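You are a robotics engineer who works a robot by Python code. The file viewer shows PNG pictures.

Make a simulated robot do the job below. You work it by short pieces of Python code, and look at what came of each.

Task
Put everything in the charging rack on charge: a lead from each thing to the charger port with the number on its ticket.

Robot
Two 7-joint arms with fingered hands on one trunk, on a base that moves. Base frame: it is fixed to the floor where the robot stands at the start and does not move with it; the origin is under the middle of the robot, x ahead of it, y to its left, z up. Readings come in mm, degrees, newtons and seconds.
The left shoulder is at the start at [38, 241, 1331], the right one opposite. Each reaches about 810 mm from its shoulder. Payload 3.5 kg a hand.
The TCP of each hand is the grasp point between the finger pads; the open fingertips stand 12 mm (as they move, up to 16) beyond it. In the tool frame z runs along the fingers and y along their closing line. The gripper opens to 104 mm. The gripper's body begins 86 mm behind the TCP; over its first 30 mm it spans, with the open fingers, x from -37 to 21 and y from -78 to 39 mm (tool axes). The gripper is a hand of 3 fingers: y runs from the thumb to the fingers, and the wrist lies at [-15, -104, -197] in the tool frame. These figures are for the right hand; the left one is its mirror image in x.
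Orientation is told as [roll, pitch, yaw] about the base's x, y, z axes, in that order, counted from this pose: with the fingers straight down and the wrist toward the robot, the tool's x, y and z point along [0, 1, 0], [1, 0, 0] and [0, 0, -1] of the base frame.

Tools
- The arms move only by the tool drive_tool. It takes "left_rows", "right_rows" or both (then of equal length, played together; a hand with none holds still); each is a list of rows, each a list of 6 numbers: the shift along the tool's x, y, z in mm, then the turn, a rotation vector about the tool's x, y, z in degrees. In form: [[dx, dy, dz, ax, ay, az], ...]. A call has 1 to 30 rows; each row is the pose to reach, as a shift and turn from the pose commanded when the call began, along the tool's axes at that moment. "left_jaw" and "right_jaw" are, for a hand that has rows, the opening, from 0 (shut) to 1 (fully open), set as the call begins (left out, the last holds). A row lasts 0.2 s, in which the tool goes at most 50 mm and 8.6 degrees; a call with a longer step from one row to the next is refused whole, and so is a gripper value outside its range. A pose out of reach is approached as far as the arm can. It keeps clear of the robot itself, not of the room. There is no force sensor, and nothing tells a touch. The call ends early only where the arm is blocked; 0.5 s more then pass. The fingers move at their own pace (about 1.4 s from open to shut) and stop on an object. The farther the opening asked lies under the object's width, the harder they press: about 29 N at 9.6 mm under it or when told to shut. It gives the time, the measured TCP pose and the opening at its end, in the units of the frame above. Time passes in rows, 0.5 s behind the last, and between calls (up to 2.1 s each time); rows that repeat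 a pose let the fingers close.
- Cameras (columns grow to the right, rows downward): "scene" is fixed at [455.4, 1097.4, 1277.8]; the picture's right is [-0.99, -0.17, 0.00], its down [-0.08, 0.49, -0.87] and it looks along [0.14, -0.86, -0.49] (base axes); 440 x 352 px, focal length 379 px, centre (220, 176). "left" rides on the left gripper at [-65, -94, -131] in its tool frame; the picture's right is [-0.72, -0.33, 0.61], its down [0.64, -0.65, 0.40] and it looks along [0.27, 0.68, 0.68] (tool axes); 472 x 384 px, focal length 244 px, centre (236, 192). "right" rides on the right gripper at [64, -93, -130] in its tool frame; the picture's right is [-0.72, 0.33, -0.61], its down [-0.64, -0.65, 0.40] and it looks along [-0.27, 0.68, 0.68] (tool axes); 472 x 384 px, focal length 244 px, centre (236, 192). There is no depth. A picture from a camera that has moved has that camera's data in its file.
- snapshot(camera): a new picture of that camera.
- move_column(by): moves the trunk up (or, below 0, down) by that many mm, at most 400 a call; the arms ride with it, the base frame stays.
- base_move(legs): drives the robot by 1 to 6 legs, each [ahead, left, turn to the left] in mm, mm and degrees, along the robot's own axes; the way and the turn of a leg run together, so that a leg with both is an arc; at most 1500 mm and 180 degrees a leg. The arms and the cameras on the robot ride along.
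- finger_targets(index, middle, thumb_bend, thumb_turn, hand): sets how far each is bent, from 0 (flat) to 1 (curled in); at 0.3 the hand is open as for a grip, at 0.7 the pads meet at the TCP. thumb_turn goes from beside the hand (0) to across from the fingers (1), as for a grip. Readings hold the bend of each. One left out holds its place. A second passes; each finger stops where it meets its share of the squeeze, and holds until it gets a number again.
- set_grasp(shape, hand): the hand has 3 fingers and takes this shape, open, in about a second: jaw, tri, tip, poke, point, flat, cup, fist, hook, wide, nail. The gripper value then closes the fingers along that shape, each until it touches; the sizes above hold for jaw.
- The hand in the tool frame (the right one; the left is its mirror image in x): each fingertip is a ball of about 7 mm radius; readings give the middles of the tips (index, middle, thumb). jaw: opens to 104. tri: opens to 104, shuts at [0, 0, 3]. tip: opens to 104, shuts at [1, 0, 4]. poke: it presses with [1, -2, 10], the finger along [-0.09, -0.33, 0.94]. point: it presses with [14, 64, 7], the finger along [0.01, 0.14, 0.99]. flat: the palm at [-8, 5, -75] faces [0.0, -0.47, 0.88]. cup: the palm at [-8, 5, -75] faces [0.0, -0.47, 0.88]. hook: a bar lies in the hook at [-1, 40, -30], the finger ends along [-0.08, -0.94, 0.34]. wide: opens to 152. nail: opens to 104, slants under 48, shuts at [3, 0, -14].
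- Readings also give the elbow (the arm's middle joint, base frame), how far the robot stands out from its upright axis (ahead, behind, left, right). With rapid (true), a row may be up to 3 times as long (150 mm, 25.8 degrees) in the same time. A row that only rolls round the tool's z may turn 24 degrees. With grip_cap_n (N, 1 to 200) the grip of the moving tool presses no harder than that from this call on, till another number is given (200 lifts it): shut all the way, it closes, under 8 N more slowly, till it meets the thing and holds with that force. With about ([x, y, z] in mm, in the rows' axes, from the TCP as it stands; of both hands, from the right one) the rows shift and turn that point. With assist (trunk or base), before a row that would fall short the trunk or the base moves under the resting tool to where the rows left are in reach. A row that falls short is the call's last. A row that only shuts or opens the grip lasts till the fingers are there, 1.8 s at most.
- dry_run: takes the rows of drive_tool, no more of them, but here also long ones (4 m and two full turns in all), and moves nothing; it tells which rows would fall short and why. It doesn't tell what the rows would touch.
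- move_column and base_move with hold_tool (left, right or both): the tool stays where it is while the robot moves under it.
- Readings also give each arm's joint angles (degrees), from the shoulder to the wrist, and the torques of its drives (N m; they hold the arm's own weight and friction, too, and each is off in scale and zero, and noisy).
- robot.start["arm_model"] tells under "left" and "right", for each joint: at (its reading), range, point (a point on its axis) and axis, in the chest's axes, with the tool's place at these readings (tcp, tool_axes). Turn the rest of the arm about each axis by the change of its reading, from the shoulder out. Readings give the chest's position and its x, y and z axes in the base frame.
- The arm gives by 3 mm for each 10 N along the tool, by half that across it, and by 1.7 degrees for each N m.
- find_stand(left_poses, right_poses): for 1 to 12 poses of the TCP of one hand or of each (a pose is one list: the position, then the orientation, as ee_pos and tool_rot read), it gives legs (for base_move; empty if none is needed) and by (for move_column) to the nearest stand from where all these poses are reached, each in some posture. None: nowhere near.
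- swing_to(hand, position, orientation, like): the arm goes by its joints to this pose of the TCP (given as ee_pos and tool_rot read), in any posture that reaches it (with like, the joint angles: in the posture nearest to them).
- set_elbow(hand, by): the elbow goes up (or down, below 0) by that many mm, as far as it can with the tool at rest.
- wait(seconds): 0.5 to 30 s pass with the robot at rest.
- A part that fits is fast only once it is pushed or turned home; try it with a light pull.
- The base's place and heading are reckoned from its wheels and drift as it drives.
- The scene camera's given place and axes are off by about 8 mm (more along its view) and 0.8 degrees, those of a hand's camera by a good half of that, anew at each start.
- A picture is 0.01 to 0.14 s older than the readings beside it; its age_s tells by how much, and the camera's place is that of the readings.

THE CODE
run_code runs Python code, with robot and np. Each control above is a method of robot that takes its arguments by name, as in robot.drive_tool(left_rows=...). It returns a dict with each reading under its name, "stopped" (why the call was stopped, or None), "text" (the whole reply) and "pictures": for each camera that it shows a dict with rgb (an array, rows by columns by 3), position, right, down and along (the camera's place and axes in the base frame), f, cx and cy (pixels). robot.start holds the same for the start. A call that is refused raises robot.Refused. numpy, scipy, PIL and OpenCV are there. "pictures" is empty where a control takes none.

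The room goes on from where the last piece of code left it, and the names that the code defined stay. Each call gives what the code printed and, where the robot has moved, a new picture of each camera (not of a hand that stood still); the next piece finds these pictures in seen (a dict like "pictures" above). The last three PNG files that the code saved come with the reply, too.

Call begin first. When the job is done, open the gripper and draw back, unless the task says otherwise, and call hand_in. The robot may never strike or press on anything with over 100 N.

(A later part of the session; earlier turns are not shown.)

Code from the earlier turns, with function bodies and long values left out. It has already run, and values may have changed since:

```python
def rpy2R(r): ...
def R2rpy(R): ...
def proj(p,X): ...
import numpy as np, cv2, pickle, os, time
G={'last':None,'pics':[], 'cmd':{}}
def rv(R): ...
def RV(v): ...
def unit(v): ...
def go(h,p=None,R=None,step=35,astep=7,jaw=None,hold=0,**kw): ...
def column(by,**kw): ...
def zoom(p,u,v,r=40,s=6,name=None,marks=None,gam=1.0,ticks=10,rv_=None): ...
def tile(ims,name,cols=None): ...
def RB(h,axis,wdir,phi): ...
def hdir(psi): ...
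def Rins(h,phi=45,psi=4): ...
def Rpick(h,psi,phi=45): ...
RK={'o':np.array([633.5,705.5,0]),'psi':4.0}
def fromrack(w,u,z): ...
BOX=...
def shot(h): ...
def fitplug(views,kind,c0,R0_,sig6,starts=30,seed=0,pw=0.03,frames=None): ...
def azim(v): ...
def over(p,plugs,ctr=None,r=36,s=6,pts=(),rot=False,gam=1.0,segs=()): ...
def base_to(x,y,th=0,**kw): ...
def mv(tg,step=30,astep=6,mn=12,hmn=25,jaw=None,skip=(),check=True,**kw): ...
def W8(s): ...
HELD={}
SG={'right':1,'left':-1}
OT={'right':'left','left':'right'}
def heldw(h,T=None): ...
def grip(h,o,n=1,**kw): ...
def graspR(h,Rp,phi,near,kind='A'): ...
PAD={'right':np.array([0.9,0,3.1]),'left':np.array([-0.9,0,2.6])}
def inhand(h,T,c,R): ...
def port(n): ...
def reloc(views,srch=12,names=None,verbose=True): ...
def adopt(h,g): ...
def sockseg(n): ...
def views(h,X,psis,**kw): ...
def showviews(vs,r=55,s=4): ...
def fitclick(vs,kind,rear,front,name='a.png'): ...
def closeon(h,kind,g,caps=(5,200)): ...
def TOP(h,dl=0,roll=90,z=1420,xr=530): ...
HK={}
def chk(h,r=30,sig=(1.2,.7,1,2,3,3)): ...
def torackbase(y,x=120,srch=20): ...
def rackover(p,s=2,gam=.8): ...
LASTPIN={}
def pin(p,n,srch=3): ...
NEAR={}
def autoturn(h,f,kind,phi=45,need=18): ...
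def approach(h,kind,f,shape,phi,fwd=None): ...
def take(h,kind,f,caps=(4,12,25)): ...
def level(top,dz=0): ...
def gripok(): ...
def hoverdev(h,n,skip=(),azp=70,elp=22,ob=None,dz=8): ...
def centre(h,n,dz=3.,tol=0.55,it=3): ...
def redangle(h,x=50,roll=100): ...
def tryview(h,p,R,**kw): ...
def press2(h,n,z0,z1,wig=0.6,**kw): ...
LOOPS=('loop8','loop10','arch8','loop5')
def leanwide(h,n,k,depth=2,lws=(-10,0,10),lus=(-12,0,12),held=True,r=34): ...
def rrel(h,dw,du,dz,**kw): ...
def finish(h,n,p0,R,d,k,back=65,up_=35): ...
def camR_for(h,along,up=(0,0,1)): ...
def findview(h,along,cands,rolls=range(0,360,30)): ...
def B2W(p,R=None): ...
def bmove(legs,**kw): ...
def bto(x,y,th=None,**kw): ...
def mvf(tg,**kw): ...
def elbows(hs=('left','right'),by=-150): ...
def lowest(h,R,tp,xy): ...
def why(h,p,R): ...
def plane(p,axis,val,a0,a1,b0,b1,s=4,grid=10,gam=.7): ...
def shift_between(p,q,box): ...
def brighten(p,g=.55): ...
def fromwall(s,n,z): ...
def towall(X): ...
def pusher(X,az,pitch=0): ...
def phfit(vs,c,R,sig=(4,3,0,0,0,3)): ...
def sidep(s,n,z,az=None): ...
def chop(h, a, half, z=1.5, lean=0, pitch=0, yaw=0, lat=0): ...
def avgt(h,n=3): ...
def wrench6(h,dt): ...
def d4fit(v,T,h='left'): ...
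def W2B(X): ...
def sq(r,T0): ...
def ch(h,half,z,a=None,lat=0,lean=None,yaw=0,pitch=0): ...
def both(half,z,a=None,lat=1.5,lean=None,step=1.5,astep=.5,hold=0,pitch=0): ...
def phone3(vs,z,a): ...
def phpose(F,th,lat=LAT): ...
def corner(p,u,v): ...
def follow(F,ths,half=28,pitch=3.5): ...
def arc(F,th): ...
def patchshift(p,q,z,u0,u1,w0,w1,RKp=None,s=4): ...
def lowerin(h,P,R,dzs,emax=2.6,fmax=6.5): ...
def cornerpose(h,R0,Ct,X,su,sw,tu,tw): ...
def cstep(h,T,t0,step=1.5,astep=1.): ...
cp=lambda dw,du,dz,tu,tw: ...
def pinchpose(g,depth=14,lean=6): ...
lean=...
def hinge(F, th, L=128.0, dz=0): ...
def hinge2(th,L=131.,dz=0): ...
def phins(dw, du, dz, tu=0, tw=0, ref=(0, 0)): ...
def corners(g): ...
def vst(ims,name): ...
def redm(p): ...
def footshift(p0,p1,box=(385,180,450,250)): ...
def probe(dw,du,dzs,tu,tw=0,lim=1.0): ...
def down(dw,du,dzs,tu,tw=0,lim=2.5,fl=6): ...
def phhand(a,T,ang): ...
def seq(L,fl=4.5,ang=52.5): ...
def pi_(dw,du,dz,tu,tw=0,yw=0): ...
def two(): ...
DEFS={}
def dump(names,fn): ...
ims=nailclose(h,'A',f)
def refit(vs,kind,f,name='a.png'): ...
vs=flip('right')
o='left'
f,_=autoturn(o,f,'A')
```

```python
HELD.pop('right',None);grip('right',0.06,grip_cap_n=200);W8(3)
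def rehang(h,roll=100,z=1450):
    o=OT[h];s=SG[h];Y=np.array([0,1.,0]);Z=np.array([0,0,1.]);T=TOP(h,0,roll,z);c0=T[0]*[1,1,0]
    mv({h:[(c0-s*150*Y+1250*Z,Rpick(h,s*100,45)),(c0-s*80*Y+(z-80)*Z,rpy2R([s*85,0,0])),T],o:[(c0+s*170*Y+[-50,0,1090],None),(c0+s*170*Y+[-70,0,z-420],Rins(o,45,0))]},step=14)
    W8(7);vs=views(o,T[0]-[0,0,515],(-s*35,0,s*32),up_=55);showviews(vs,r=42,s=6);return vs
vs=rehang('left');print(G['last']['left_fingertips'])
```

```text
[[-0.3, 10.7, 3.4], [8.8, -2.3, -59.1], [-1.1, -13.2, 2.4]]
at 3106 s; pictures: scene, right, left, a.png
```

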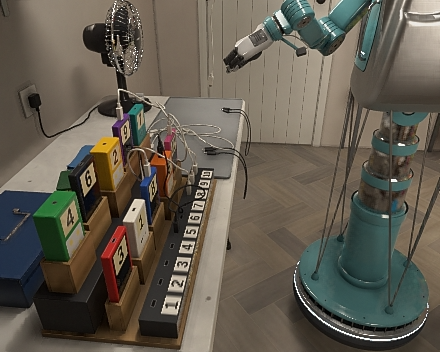

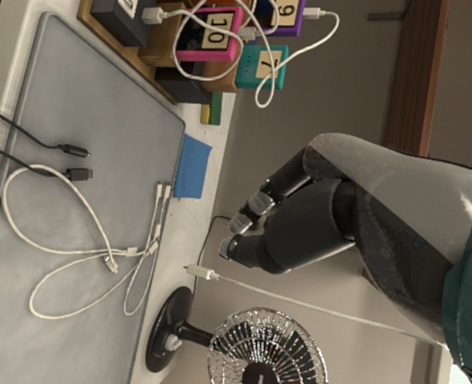

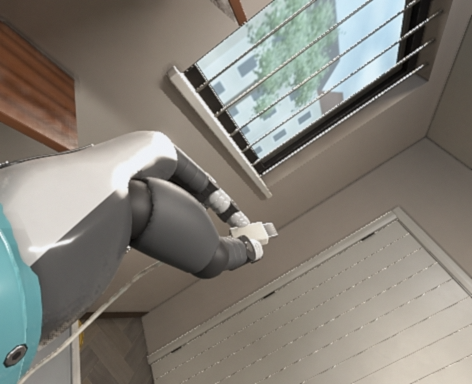

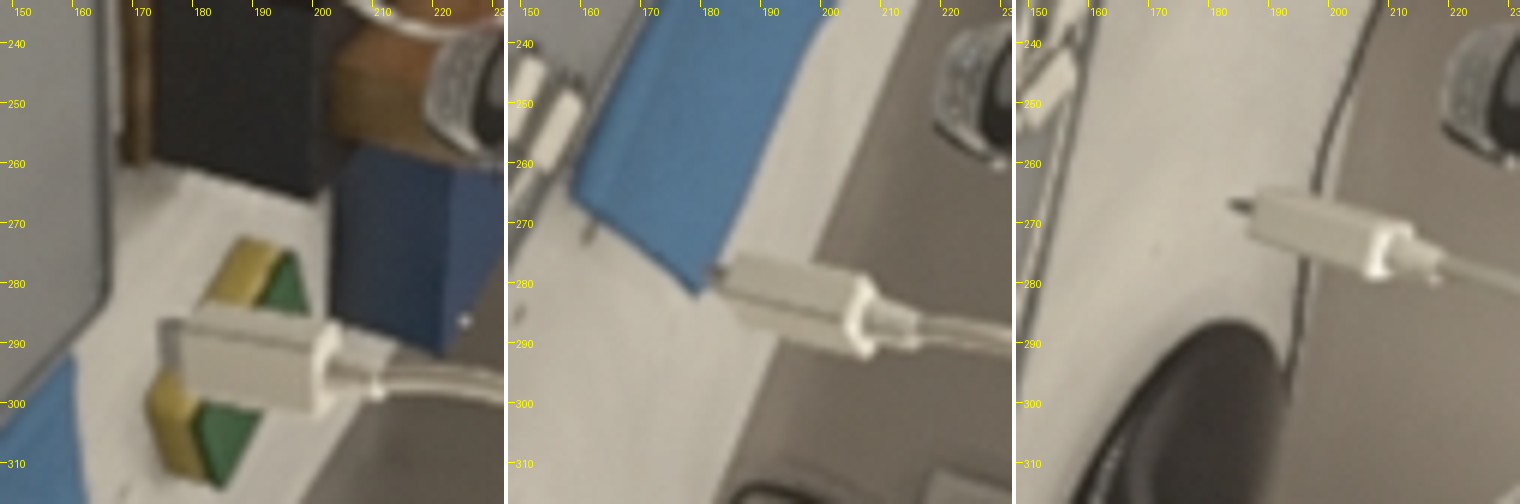

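```python
o='right';f=fitclick(vs,'C',[(202,294.5),(207,285.5),(210,274.5)],[(179,291),(184.5,280.5),(188,268.5)],name='c.png')
f,_=autoturn(o,f,'C')
```

```text
C L 26.3 [0.28, 0.21, 0.38] [0.78, 0.41, 0.35] c [709.01  44.47 940.95] axis [ 0.16 -0.02 -0.99] az 88 [1.74, 1.58, 2.03, 2.15, 2.04, 1.81] 2.18
(np.float64(14.5), -30, array([0., 0., 0.]), 32, 31, 58)
[ 3.    8.08 -2.05] [-0.9  -5.32  2.67] 1.98
at 3123 s; pictures: scene, right, left, c.png, b.png
```

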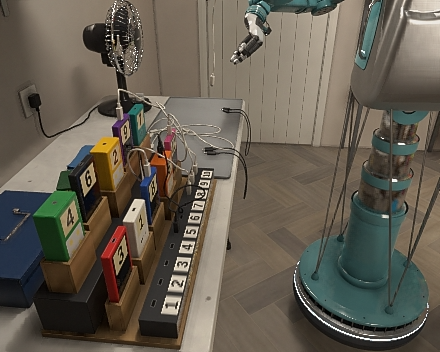

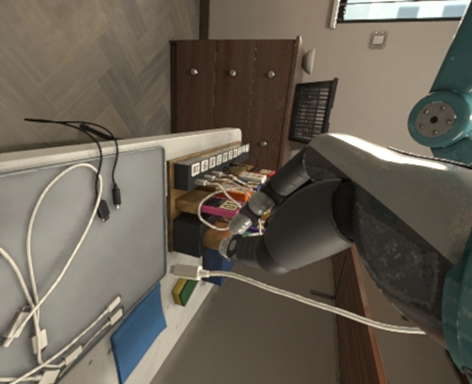

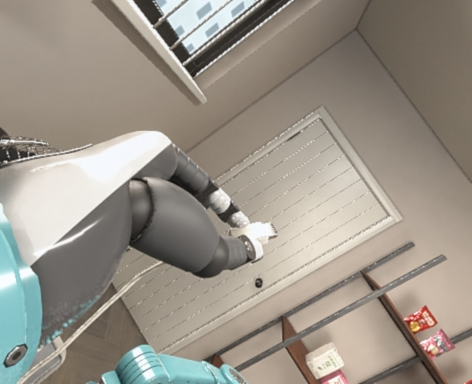

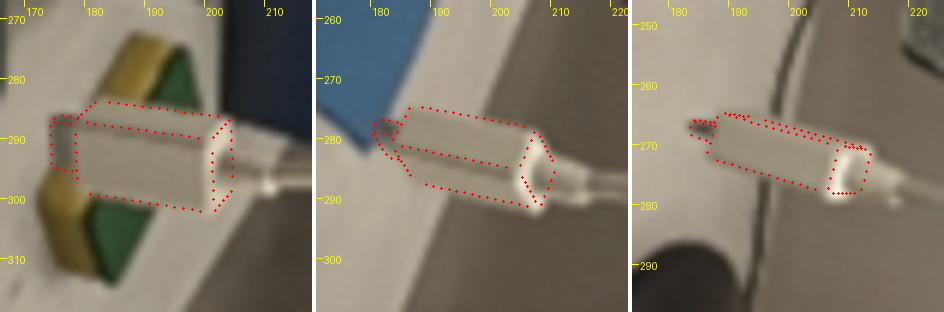

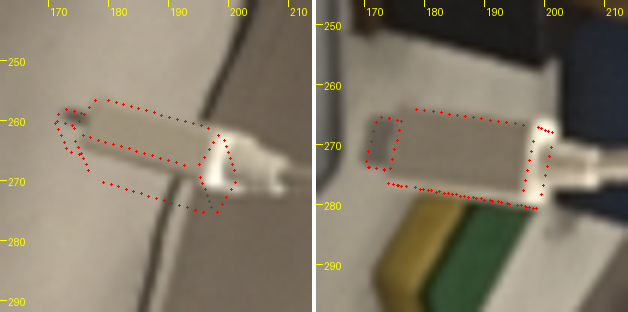

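```python
vs=views(o,f[0],(32,0,-30),up_=55);f=refit(vs,'C',f)
```

```text
C c [709.89  37.49 937.36] axis [ 0.14 -0.04 -0.99] az 55 [1.58, 1.59, 1.43, 1.38, 1.53, 1.46] 1.79
at 3131 s; pictures: scene, right, a.png
```

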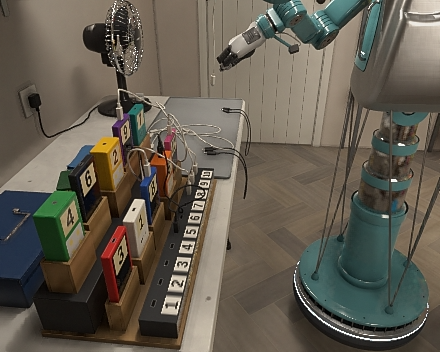

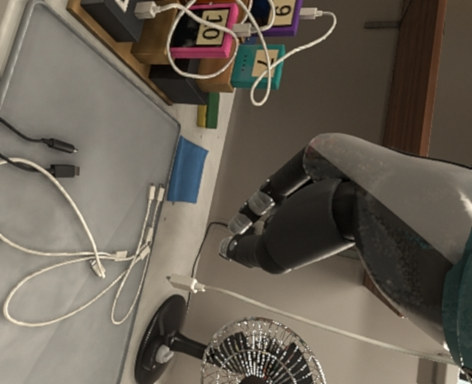

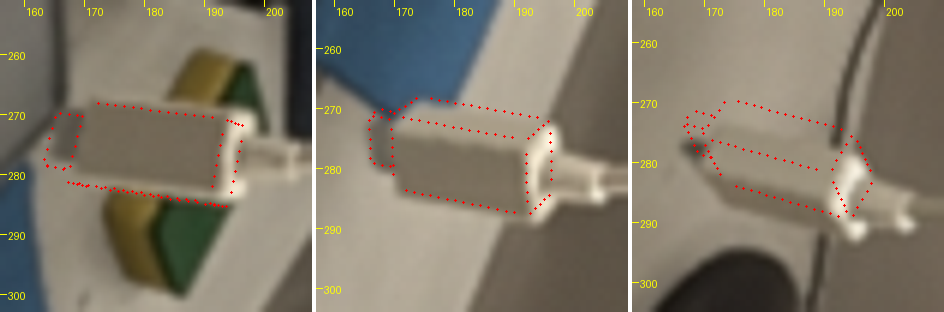

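```python
code32='''
def refit(vs,kind,f,name='a.png'):
    res=[fitplug(vs,kind,f[0],f[1]@RV([r,0,0]),[1.5,1.2,1.2,12,4,4],10,pw=0.02) for r in range(0,180,30)]
    c,R,sc=max(res,key=lambda r:r[2]);f=fitplug(vs,kind,c,R,[1,1,1,6,3,3],14,pw=0.01);n=f[1][:,2]*np.sign(f[1][0,2])
    print(kind,'c',f[0],'axis',f[1][:,0],'az %.0f'%azim(n),[float(r[2]) for r in res],f[2])
    tile([over(p,[(kind,f[0],f[1])],r=26,s=6) for p in vs],name);return f
def rehang(h,roll=100,z=1450):
    o=OT[h];s=SG[h];Y=np.array([0,1.,0]);Z=np.array([0,0,1.]);T=TOP(h,0,roll,z);c0=T[0]*[1,1,0]
    mv({h:[(c0-s*150*Y+1250*Z,Rpick(h,s*100,45)),(c0-s*80*Y+(z-80)*Z,rpy2R([s*85,0,0])),T],o:[(c0+s*170*Y+[-50,0,1090],None),(c0+s*170*Y+[-70,0,z-420],Rins(o,45,0))]},step=14)
    W8(7);vs=views(o,T[0]-[0,0,515],(-s*35,0,s*32),up_=55);showviews(vs,r=42,s=6);return vs
def trim2(h,g,kind,fwd=1.3,nb=-0.6,k=0.6,phi=45):
    p0,Ra=G['cmd'][h];Rn=graspR(h,g[1],phi,Ra,kind);R=Ra@RV(k*rv(Ra.T@Rn));a=g[1][:,0];n=unit(R[:,2]-a*(a@R[:,2]))
    go(h,g[0]-fwd*a-nb*n-R@PAD[h],R,step=3)
def look1(h,kind,g):
    W8(1);a=shot(h);g=fitplug([a],kind,g[0],g[1],[1.2,1.2,1.0,3*(kind!='B'),2,2],20);print('seen',inhand(h,a['T'],g[0],g[1]),g[2]);return g,over(a,[(kind,g[0],g[1])],r=32,s=5,gam=.8)
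def take2(h,kind,f,caps=(4,12,25),nb=-0.6,fwd=1.3):
    HK[h]=kind;g,I=approach(h,kind,f,'tip',45);trim2(h,g,kind,fwd,nb);g,I1=look1(h,kind,g);trim2(h,g,kind,fwd,nb,k=.3);I2=closeon(h,kind,g,caps);tile([I,I1,I2],'a.png')
'''
open('/workdir/lib32.py','w').write(code32);exec(code32)
W8(5);NEAR['right']=RB('right',f[1][:,0],f[1][:,1]*np.sign(f[1][:,1]@hdir(55+90)),45);print(R2rpy(NEAR['right']))
take2('right','C',f)
```

```text
[-47.94   7.68 144.73]
pred {'fwd': 2.1, 'y': -0.3, 'n': 0.2, 'phi': 45.0, 'skew': 0.0, 'roll': -0.0} 
seen {'fwd': 0.5, 'y': 1.9, 'n': -0.7, 'phi': 42.7, 'skew': -1.7, 'roll': -0.9} 2.41
seen {'fwd': 0.8, 'y': 0.6, 'n': -0.8, 'phi': 43.6, 'skew': -0.4, 'roll': -0.9} 2.44
right {'fwd': 1.6, 'y': 0.1, 'n': -2.0, 'phi': 43.4, 'skew': -5.1, 'roll': -1.3} 2.3
3.6 [[0.4, 9.2, 4.2], [-9.3, -2.7, -58.7], [0.2, -11.8, 3.3]]
at 3150 s; pictures: scene, right, a.png
```

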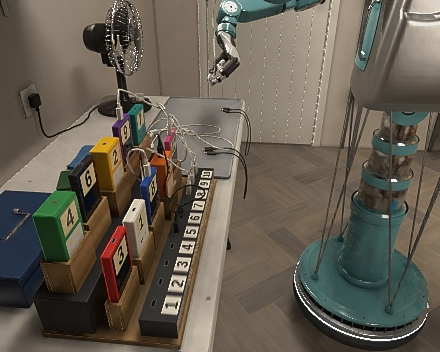

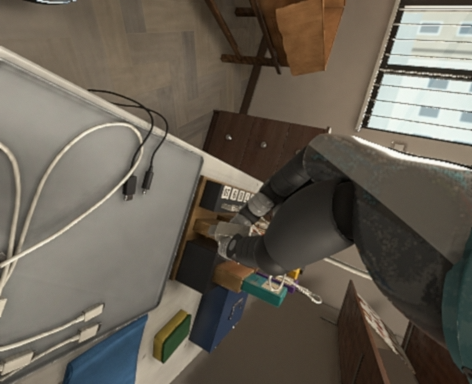

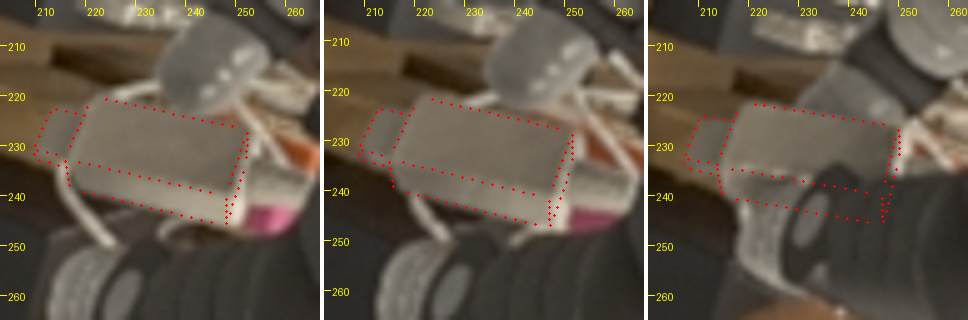

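```python
level('left',60);gripok();W8(2)
tile([chk('left'),chk('right')],'b.png')
for k in HELD: print(k,inhand(k,G['cmd'][k],*heldw(k)[1:]))
```

```text
left [-0.3, 10.7, 3.4] [-1.3, -12.2, 2.7]
right [0.4, 9.2, 4.2] [-1.4, -11.4, 3.4]
left A [-1.1 -0.2  5.7] [-0.68 -0.01  0.74] 2.06 [[-0.3, 10.7, 3.4], [1.7, -12.6, 3.1]]
right C [2.4 0.1 3.1] [ 0.74 -0.12  0.67] 1.92 [[0.4, 9.2, 4.2], [-1.3, -10.8, 3.3]]
left {'fwd': 2.1, 'y': -0.2, 'n': 1.2, 'phi': 47.3, 'skew': -0.6, 'roll': 1.7}
right {'fwd': 1.1, 'y': 0.1, 'n': -1.7, 'phi': 42.1, 'skew': -6.8, 'roll': -1.4}
at 3162 s; pictures: scene, right, left, b.png
```

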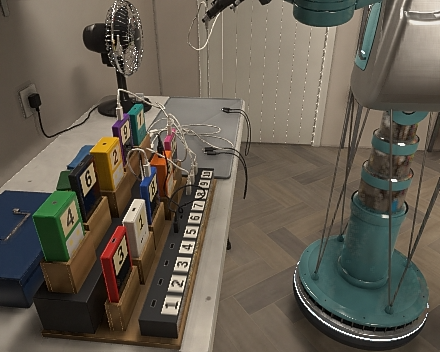

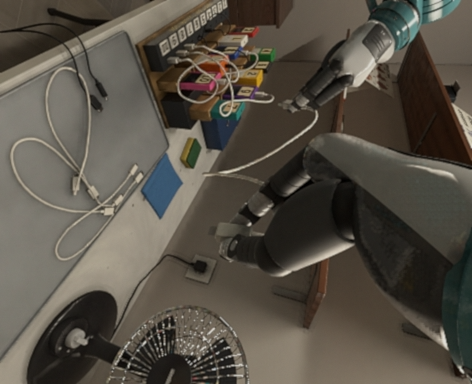

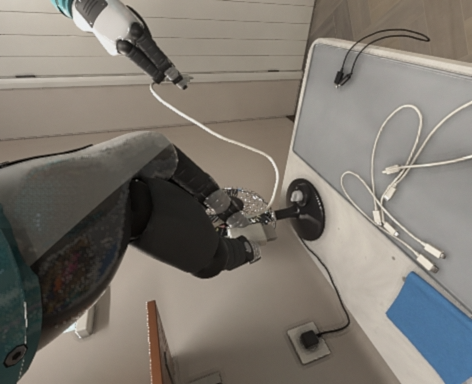

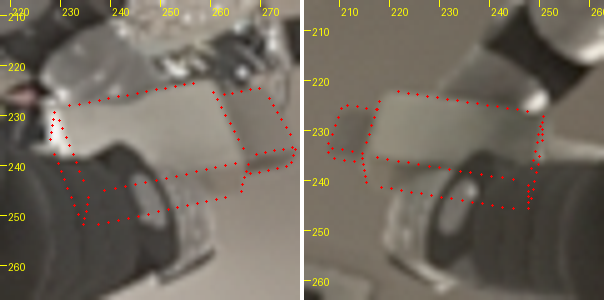

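```python
vs=torackbase(410,170,25);gripok()
tile([rackover(v) for v in vs],'a.png',2)
```

```text
reloc n 4 shift [-3.16  2.1   0.2   0.59] err med/max 0.34 0.61
reloc n 4 shift [-0.   -0.02  0.01  0.01] err med/max 0.35 0.59
{'o': array([595.51, 753.12,   0.18]), 'psi': np.float64(9.503304296713205)}
left [-0.3, 10.7, 3.4] [-1.1, -12.5, 2.9]
right [0.4, 9.2, 4.2] [-3.1, -11.0, 3.0]
at 3169 s; pictures: scene, right, left, a.png
```

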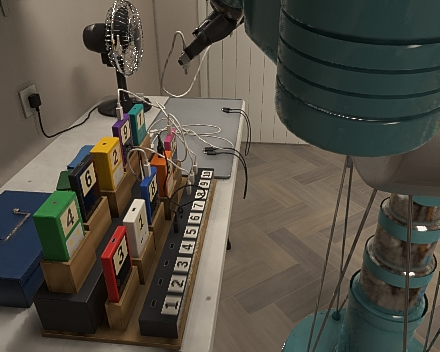

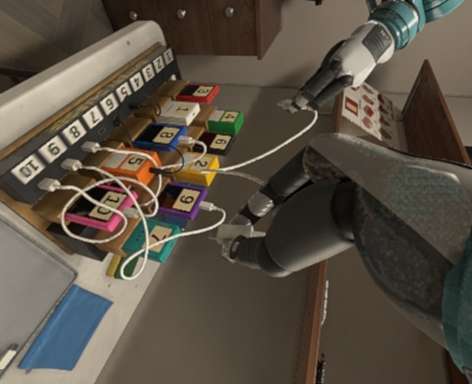

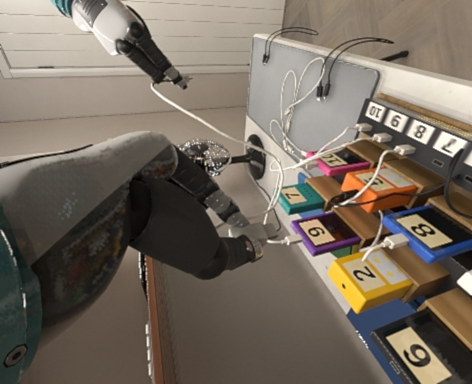

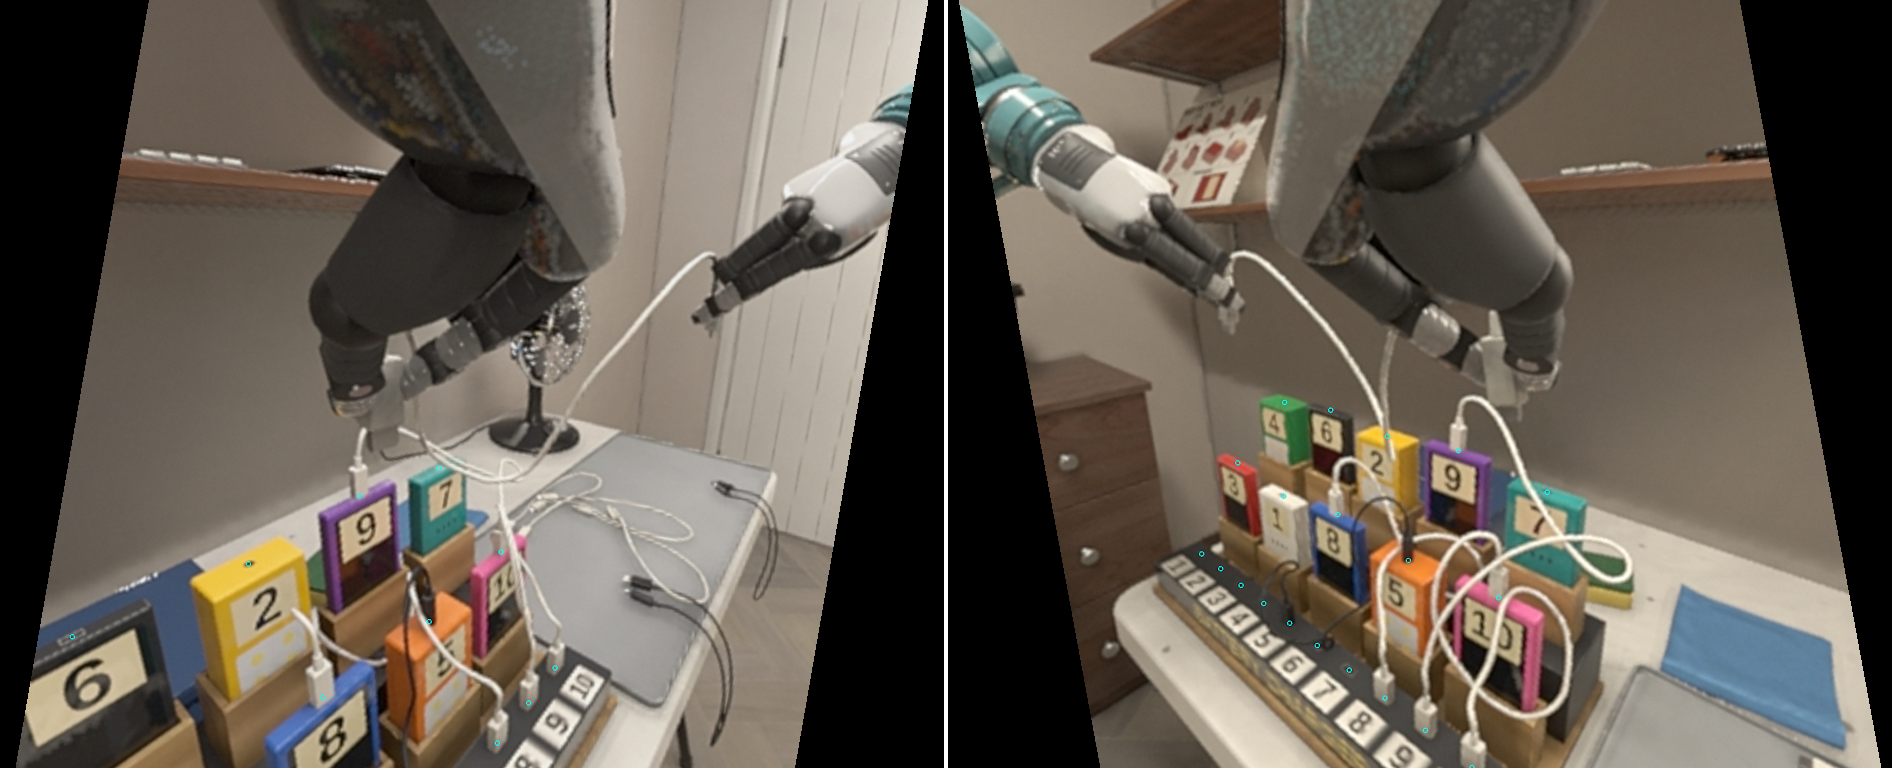

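```python
h='right';n='d7';LASTPIN.clear()
g,vs=hoverdev(h,n,skip=('loop10',));print(G['last']['right_fingertips'],G['last']['left_fingertips'])
```

```text
obs [ 795.18  544.69 1062.57] el,az,D,clr,hh,los,phi,dps [20, 73, 320, 54, 88, 10, 30, 15]
apart 180.0
no pin in right
d7 tip(w,u,z) [-1.33  0.53  7.36] pred [-0.3 -0.1  7.5] lean(w,u) -1.2 0.6 yaw -0.5 sc 1.92 pins [[0.0], [-0.2, -0.3, 0.5]]
{'fwd': 1.2, 'y': -0.5, 'n': -2.1, 'phi': 41.1, 'skew': -7.7, 'roll': -0.8}
[[1.1, 8.8, 5.5], [-9.3, -2.7, -58.7], [0.4, -11.7, 3.6]] [[-0.3, 10.7, 3.4], [8.8, -2.3, -59.1], [-1.0, -12.6, 2.7]]
at 3176 s; pictures: scene, right, left, a.png
```

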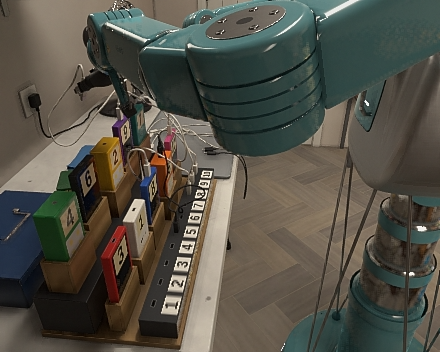

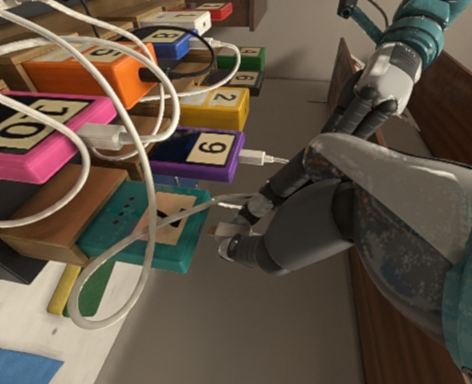

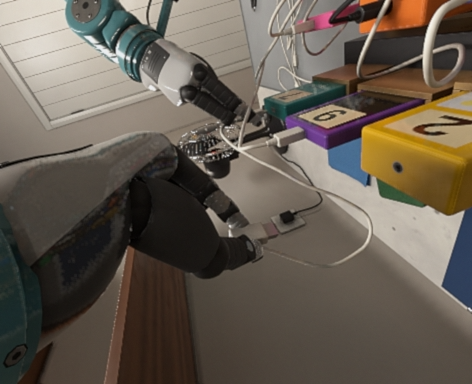

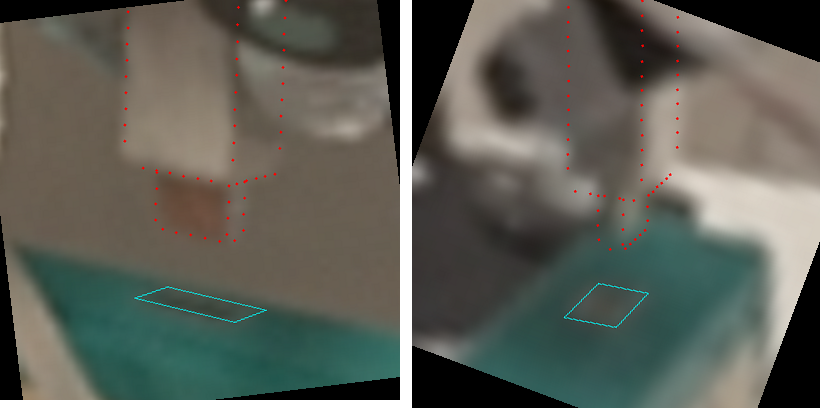

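```python
adopt(h,g);print(centre(h,n));print(G['last']['right_fingertips'])
```

```text
no pin in right
no pin in left
d7 tip(w,u,z) [0.06 0.1  3.32] pred [ 0.1 -0.   3.1] lean(w,u) -0.3 0.5 yaw -0.2 sc 2.05 pins [[0.0], [-0.2, -0.3, 0.5]]
True
[[1.1, 8.8, 5.5], [-9.3, -2.7, -58.7], [0.4, -11.7, 3.6]]
at 3177 s; pictures: scene, right, b.png
```

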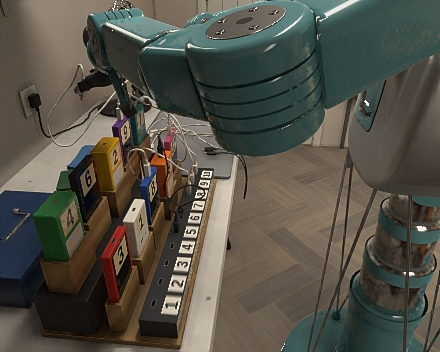

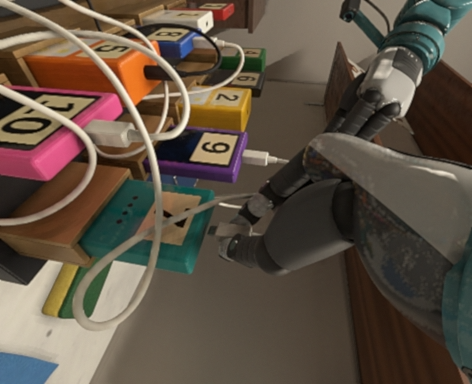

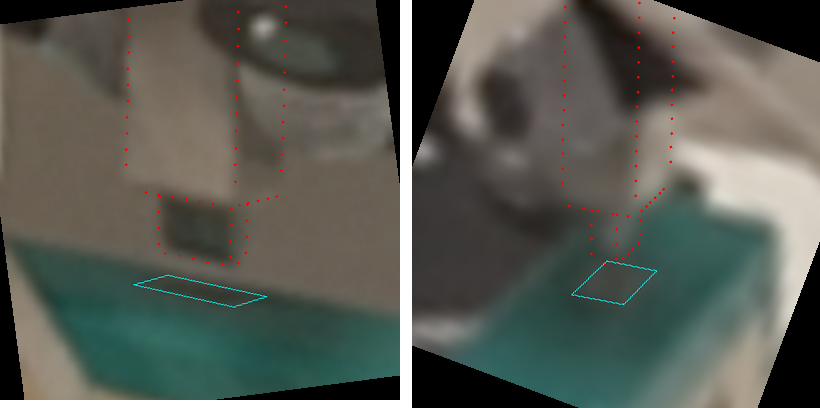

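```python
from PIL import ImageOps
def enh(v,n,r=16,s=12,z=0,plug=None):
    X=port(n)+[0,0,z];u,v_=proj(v,X);a=np.asarray(v['rgb']).astype(float);u0=int(round(u-r));v0=int(round(v_-r))
    c=a[max(int(v_)-6,0):int(v_)+6,int(u)-6:int(u)+6].mean(2);lo,hi=np.percentile(c,1),np.percentile(c,92)
    q=dict(v);q['rgb']=np.clip((a-lo)/(hi-lo+1)*200+15,0,255).astype(np.uint8)
    return [over(q,[],X,r=r,s=s,rot=True,gam=1.,segs=sg) for sg in ((),sockseg(n))]
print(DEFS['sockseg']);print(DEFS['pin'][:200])
a=shot('right');b=pin(shot('left'),n)
tile(enh(vs[0],n)+enh(a,n)+enh(vs[1],n,11,17)+enh(b,n,11,17),'a.png',4)
```

```text
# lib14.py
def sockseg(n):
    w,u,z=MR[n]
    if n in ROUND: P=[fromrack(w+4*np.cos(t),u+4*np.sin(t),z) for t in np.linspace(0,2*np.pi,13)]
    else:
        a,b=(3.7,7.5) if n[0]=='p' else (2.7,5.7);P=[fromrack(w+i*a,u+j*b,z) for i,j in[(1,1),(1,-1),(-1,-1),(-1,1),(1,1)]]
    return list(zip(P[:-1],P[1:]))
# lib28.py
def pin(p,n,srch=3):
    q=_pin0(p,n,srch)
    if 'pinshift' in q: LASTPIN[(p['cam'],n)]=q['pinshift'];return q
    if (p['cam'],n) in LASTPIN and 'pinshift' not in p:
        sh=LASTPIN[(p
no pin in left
at 3177 s; pictures: a.png
```

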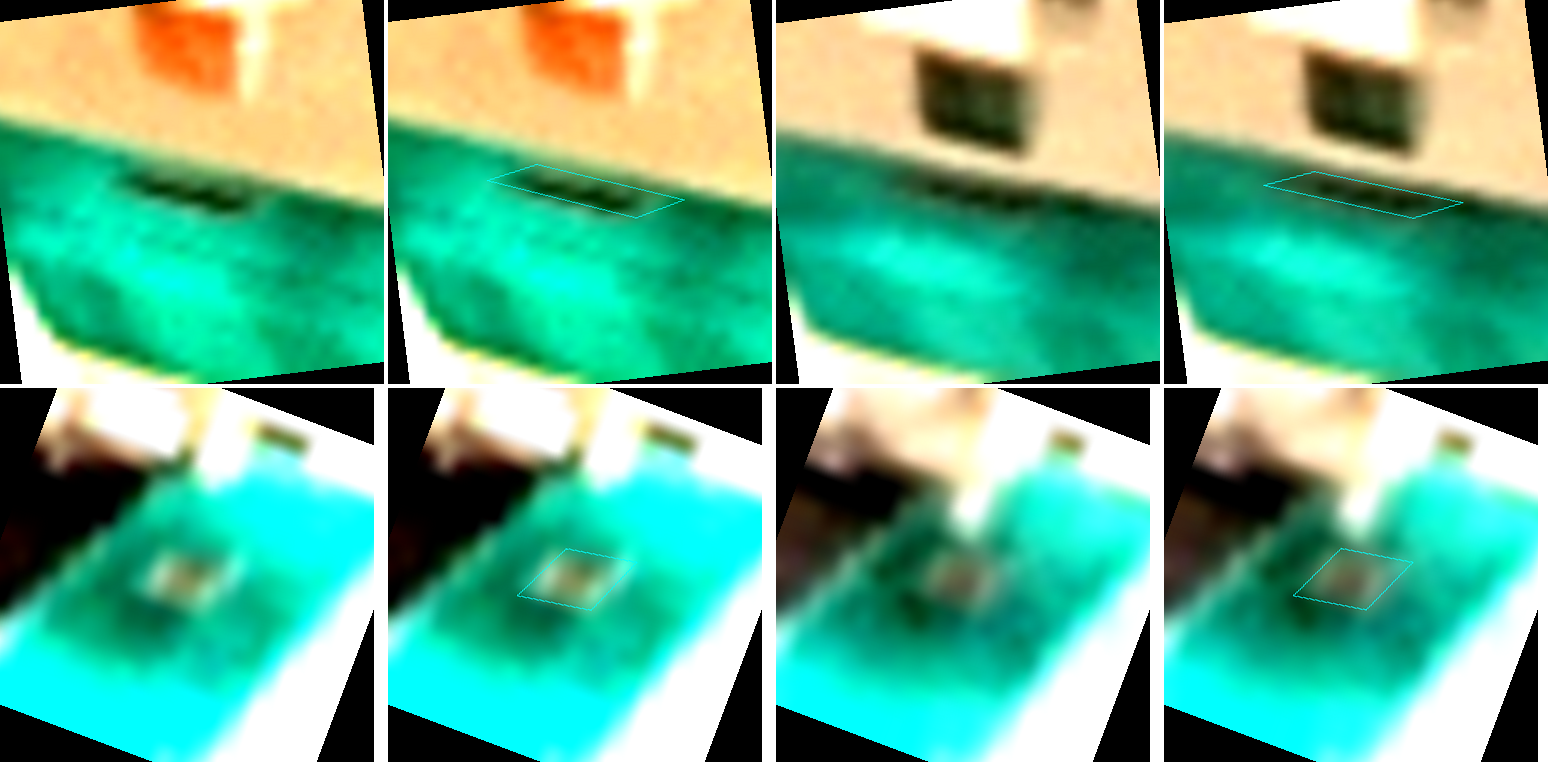

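```python
press2(h,n,1.5,-5,kl=0.8,kw=0.05);e,c,ims=lean(h,n,3.5);tile(ims,'a.png')
```

```text
dz -5 err [0.4 0.3 1.9] F [1. 1. 4.]
Traceback (most recent call last):
  File "code422", line 1, in <module>
    press2(h,n,1.5,-5,kl=0.8,kw=0.05);e,c,ims=lean(h,n,3.5);tile(ims,'a.png')
                                              ~~~~^^^^^^^^^
TypeError: 'int' object is not callable
at 3181 s; pictures: scene, right
```

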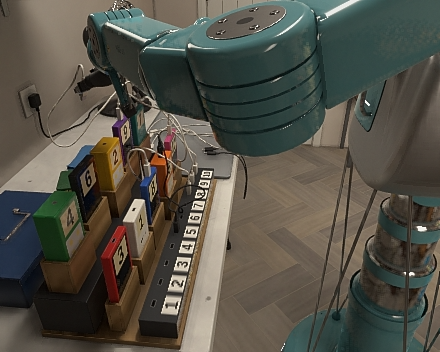

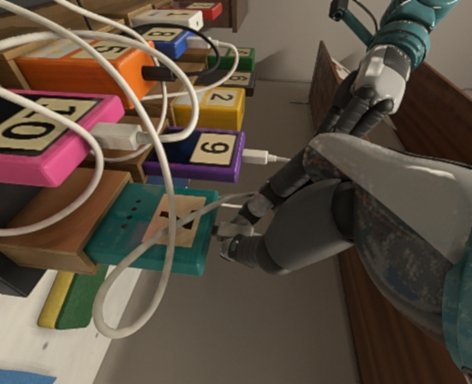

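```python
for k_ in DEFS:
    if not callable(globals().get(k_)): print('restore',k_);exec(DEFS[k_])
e,c,ims=lean(h,n,2.5);tile(ims,'a.png')
```

```text
restore lean
no pin in right
no pin in left
tip [ 0.3 -0.4 -1.3] ctr [ 0.3  0.6 17.2] lean(w,u) 0.1 -3.0 2.22 [[1.1, 9.2, 5.8], [-1.9, -10.9, 4.0]]
at 3181 s; pictures: a.png
```

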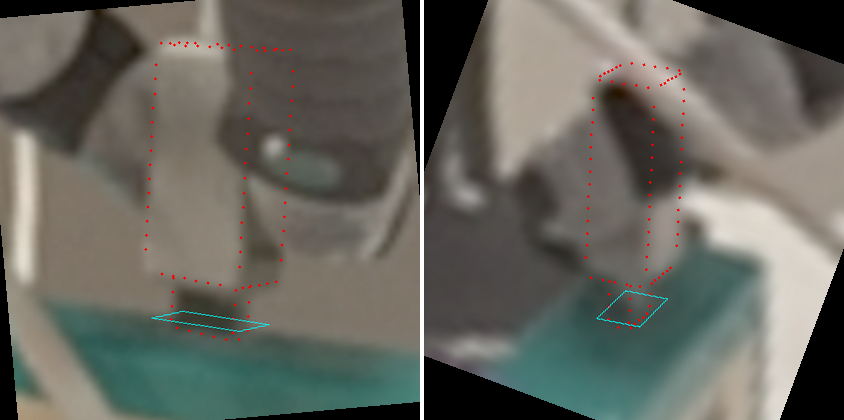

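```python
press2(h,n,-5,-8.5,kl=0.7,kw=0.05);e,c,ims=lean(h,n,2.5);tile(ims,'a.png')
```

```text
dz -8.5 err [0.6 0.9 5.1] F [0. 0. 7.]
no pin in right
no pin in left
tip [ 0.8  0.5 -1.8] ctr [ 0.5  0.2 16.8] lean(w,u) 0.9 1.0 2.14 [[1.1, 9.2, 5.8], [-2.0, -10.7, 3.0]]
at 3183 s; pictures: scene, a.png
```

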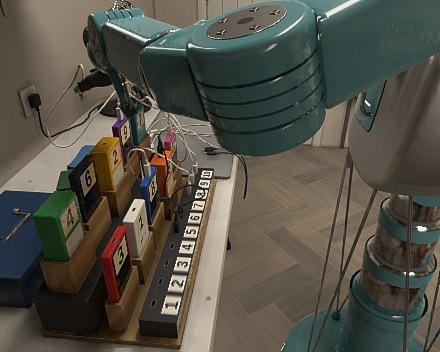

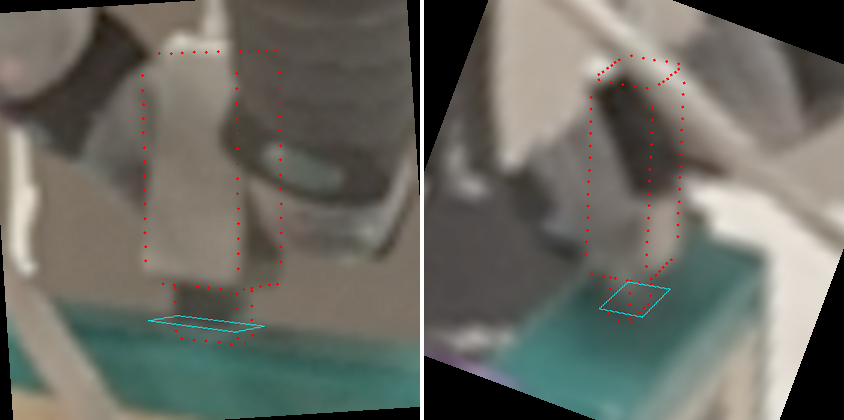

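```python
press2(h,n,-8.5,-12,kl=0.75,kw=0.05);e,c,ims=lean(h,n,4);tile(ims,'a.png')
```

```text
dz -12 err [-0.4  0.7  4.2] F [3. 2. 6.]
no pin in right
no pin in left
tip [ 0.4  0.5 -5.1] ctr [ 0.   0.5 13.4] lean(w,u) 1.3 0.1 1.66 [[1.1, 9.2, 5.8], [-3.4, -10.1, 3.2]]
at 3185 s; pictures: scene, right, a.png
```

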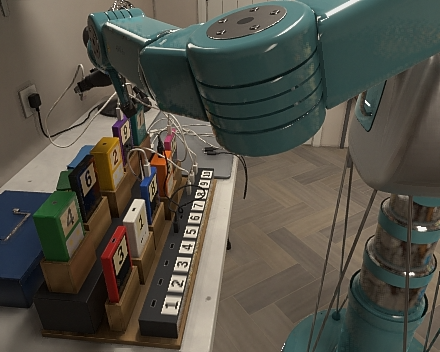

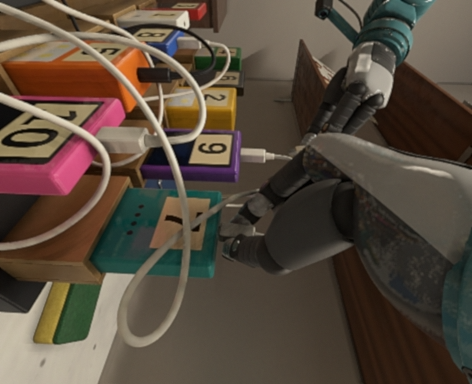

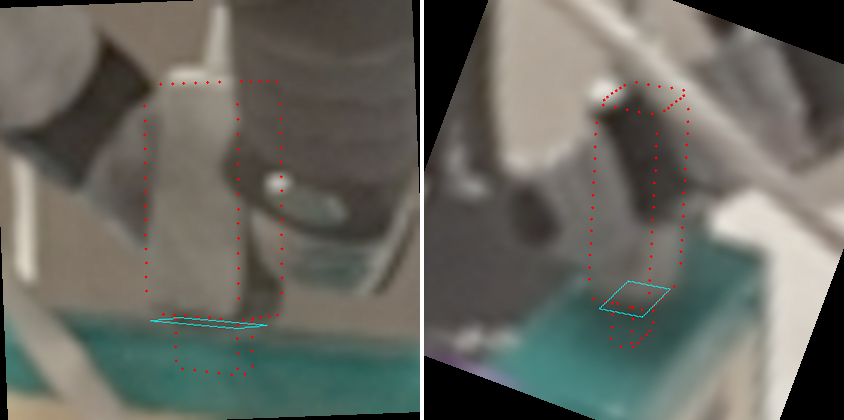

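```python
press2(h,n,-12,-15.5,kl=0.75,kw=0.05);e,c,ims=lean(h,n,6)
p0,Rc=G['cmd'][h]
ims+=finish(h,n,p0,Rc,-7,'C',back=50,up_=45);tile(ims,'a.png',2)
```

```text
dz -15.5 err [-0.3  1.2  6.5] F [ 1.  2. 10.]
no pin in right
no pin in left
tip [ 0.8  1.  -6.3] ctr [ 0.6  0.4 12.2] lean(w,u) 0.8 2.0 1.68 [[0.9, 11.7, 5.6], [-4.7, -9.2, 1.7]]
unloaded [-0.5  1.5  1.9]
d7 seat offset (w,u,z) [ 0.1 -0.6  0.5] 2.92
at 3192 s; pictures: scene, right, a.png
```

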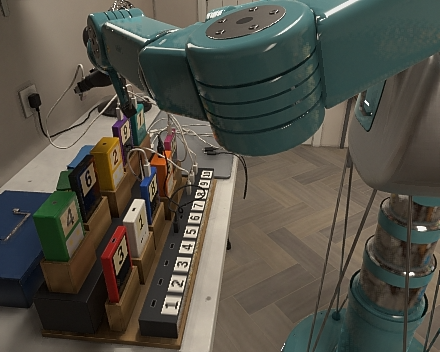

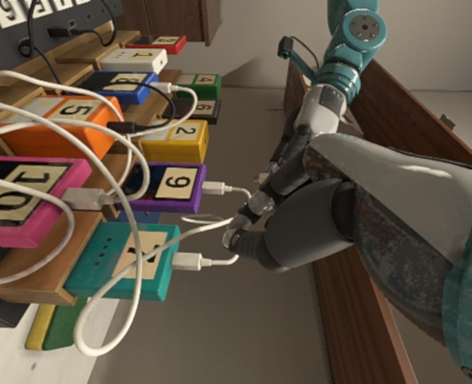

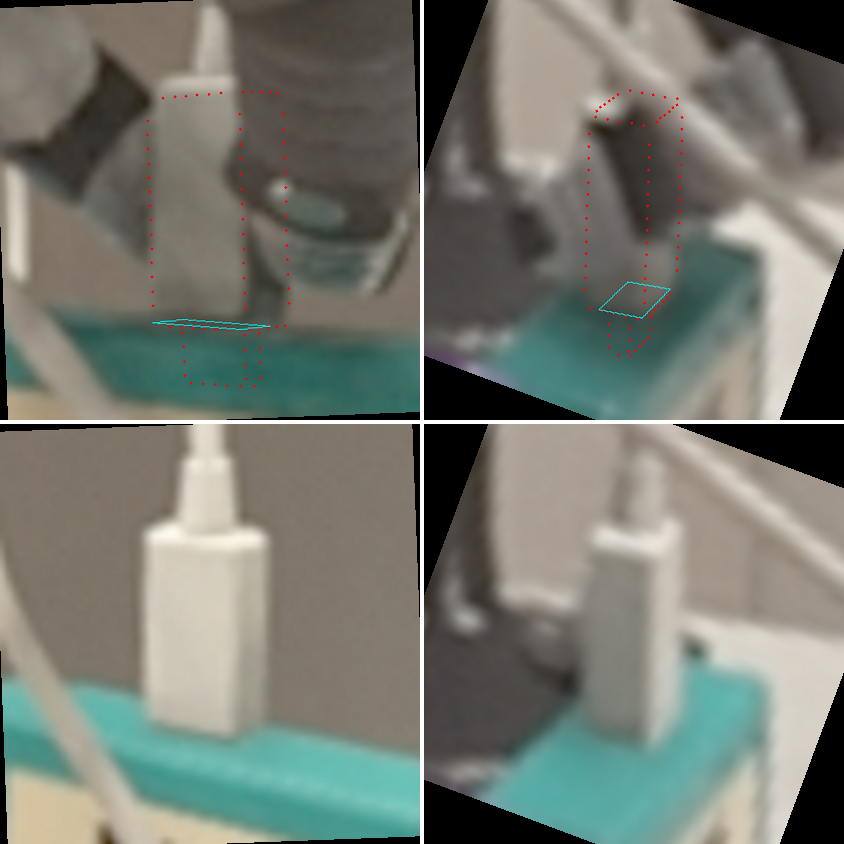

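```python
BOX['d7plug']=([126,392,963],[150,406,1010]);open('/workdir/notes.txt','a').write('d7 plug home t=3192\n')
Rl=Rins('left',45,RK['psi']);Rr_=Rins('right',45,RK['psi']+15)
mv({'right':[(fromrack(20,440,1060),None),(fromrack(-40,480,1060),Rr_)]},step=14,skip=LOOPS)
mv({'left':[(fromrack(140,220,1170),None),(fromrack(60,200,1190),Rl),(fromrack(-30,230,1120),Rl)]},step=12,skip=LOOPS)
gripok();base_to(110,450,hold_tool='both');vs=[shot('left'),shot('right')];reloc(vs,15)
tile([rackover(v) for v in vs],'a.png',2)
```

```text
left [-0.3, 10.7, 3.4] [-0.4, -13.3, 3.6]
reloc n 4 shift [-1.05 -0.01 -0.08 -0.24] err med/max 0.17 0.43
reloc n 4 shift [ 0.    0.02 -0.01  0.  ] err med/max 0.17 0.43
at 3204 s; pictures: scene, right, left, a.png
```

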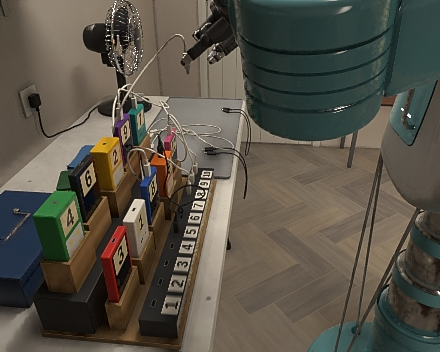

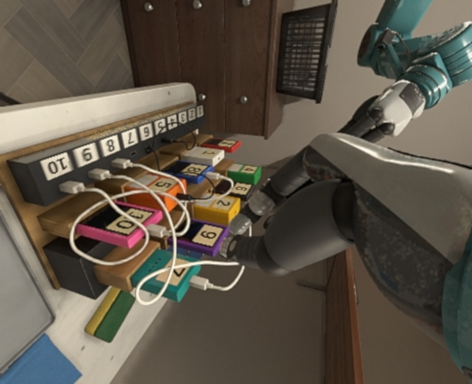

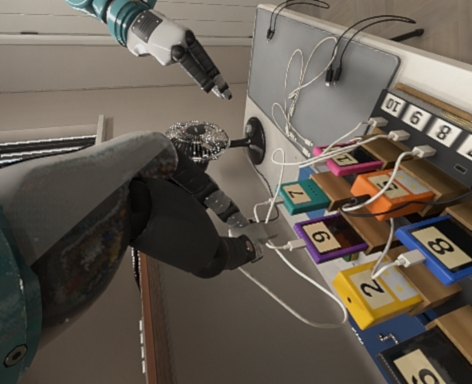

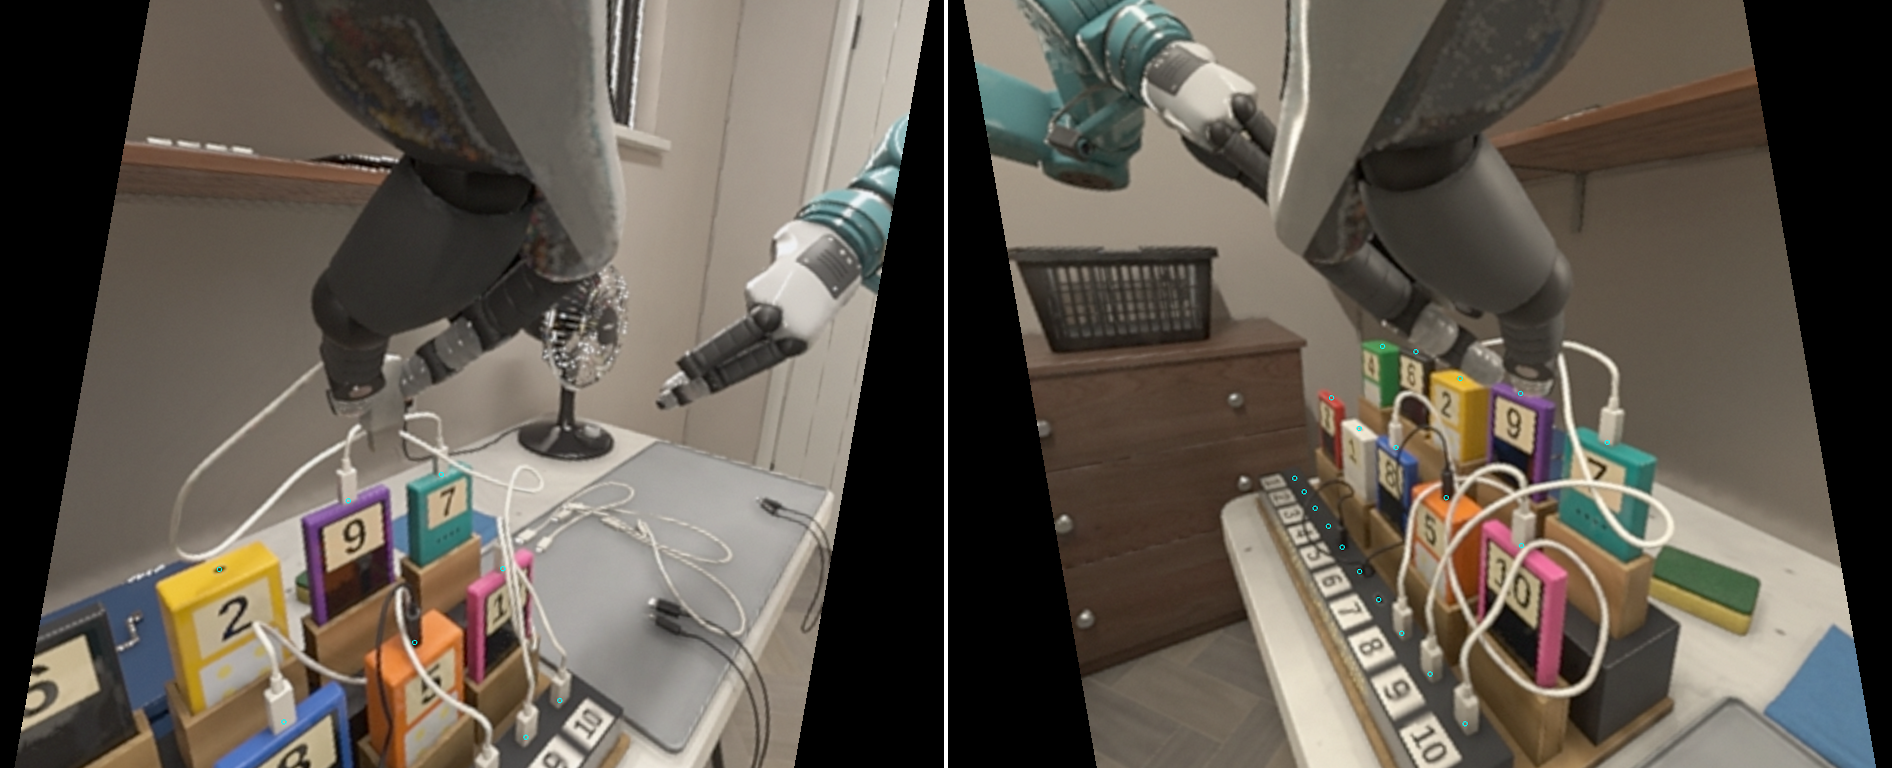

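```python
mv({'left':[(fromrack(-70,240,1020),Rl),(fromrack(-75,240,930),Rl)],'right':[(fromrack(-90,440,1000),Rr_),(fromrack(-90,400,900),Rr_)]},step=12,skip=LOOPS)
gripok();vs=[shot('left'),shot('right')];reloc(vs,10)
tile([rackover(v) for v in vs],'a.png',2)
tile([zoom(v,*proj(v,fromrack(0,250,830)),75,5,gam=.55,ticks=10) for v in vs],'b.png')
```

```text
left [-0.3, 10.7, 3.4] [-0.4, -13.3, 3.6]
reloc n 4 shift [0.24 0.31 0.3  0.03] err med/max 0.15 0.28
reloc n 4 shift [-0.   -0.01  0.05  0.02] err med/max 0.13 0.29
at 3208 s; pictures: scene, right, left, a.png, b.png
```

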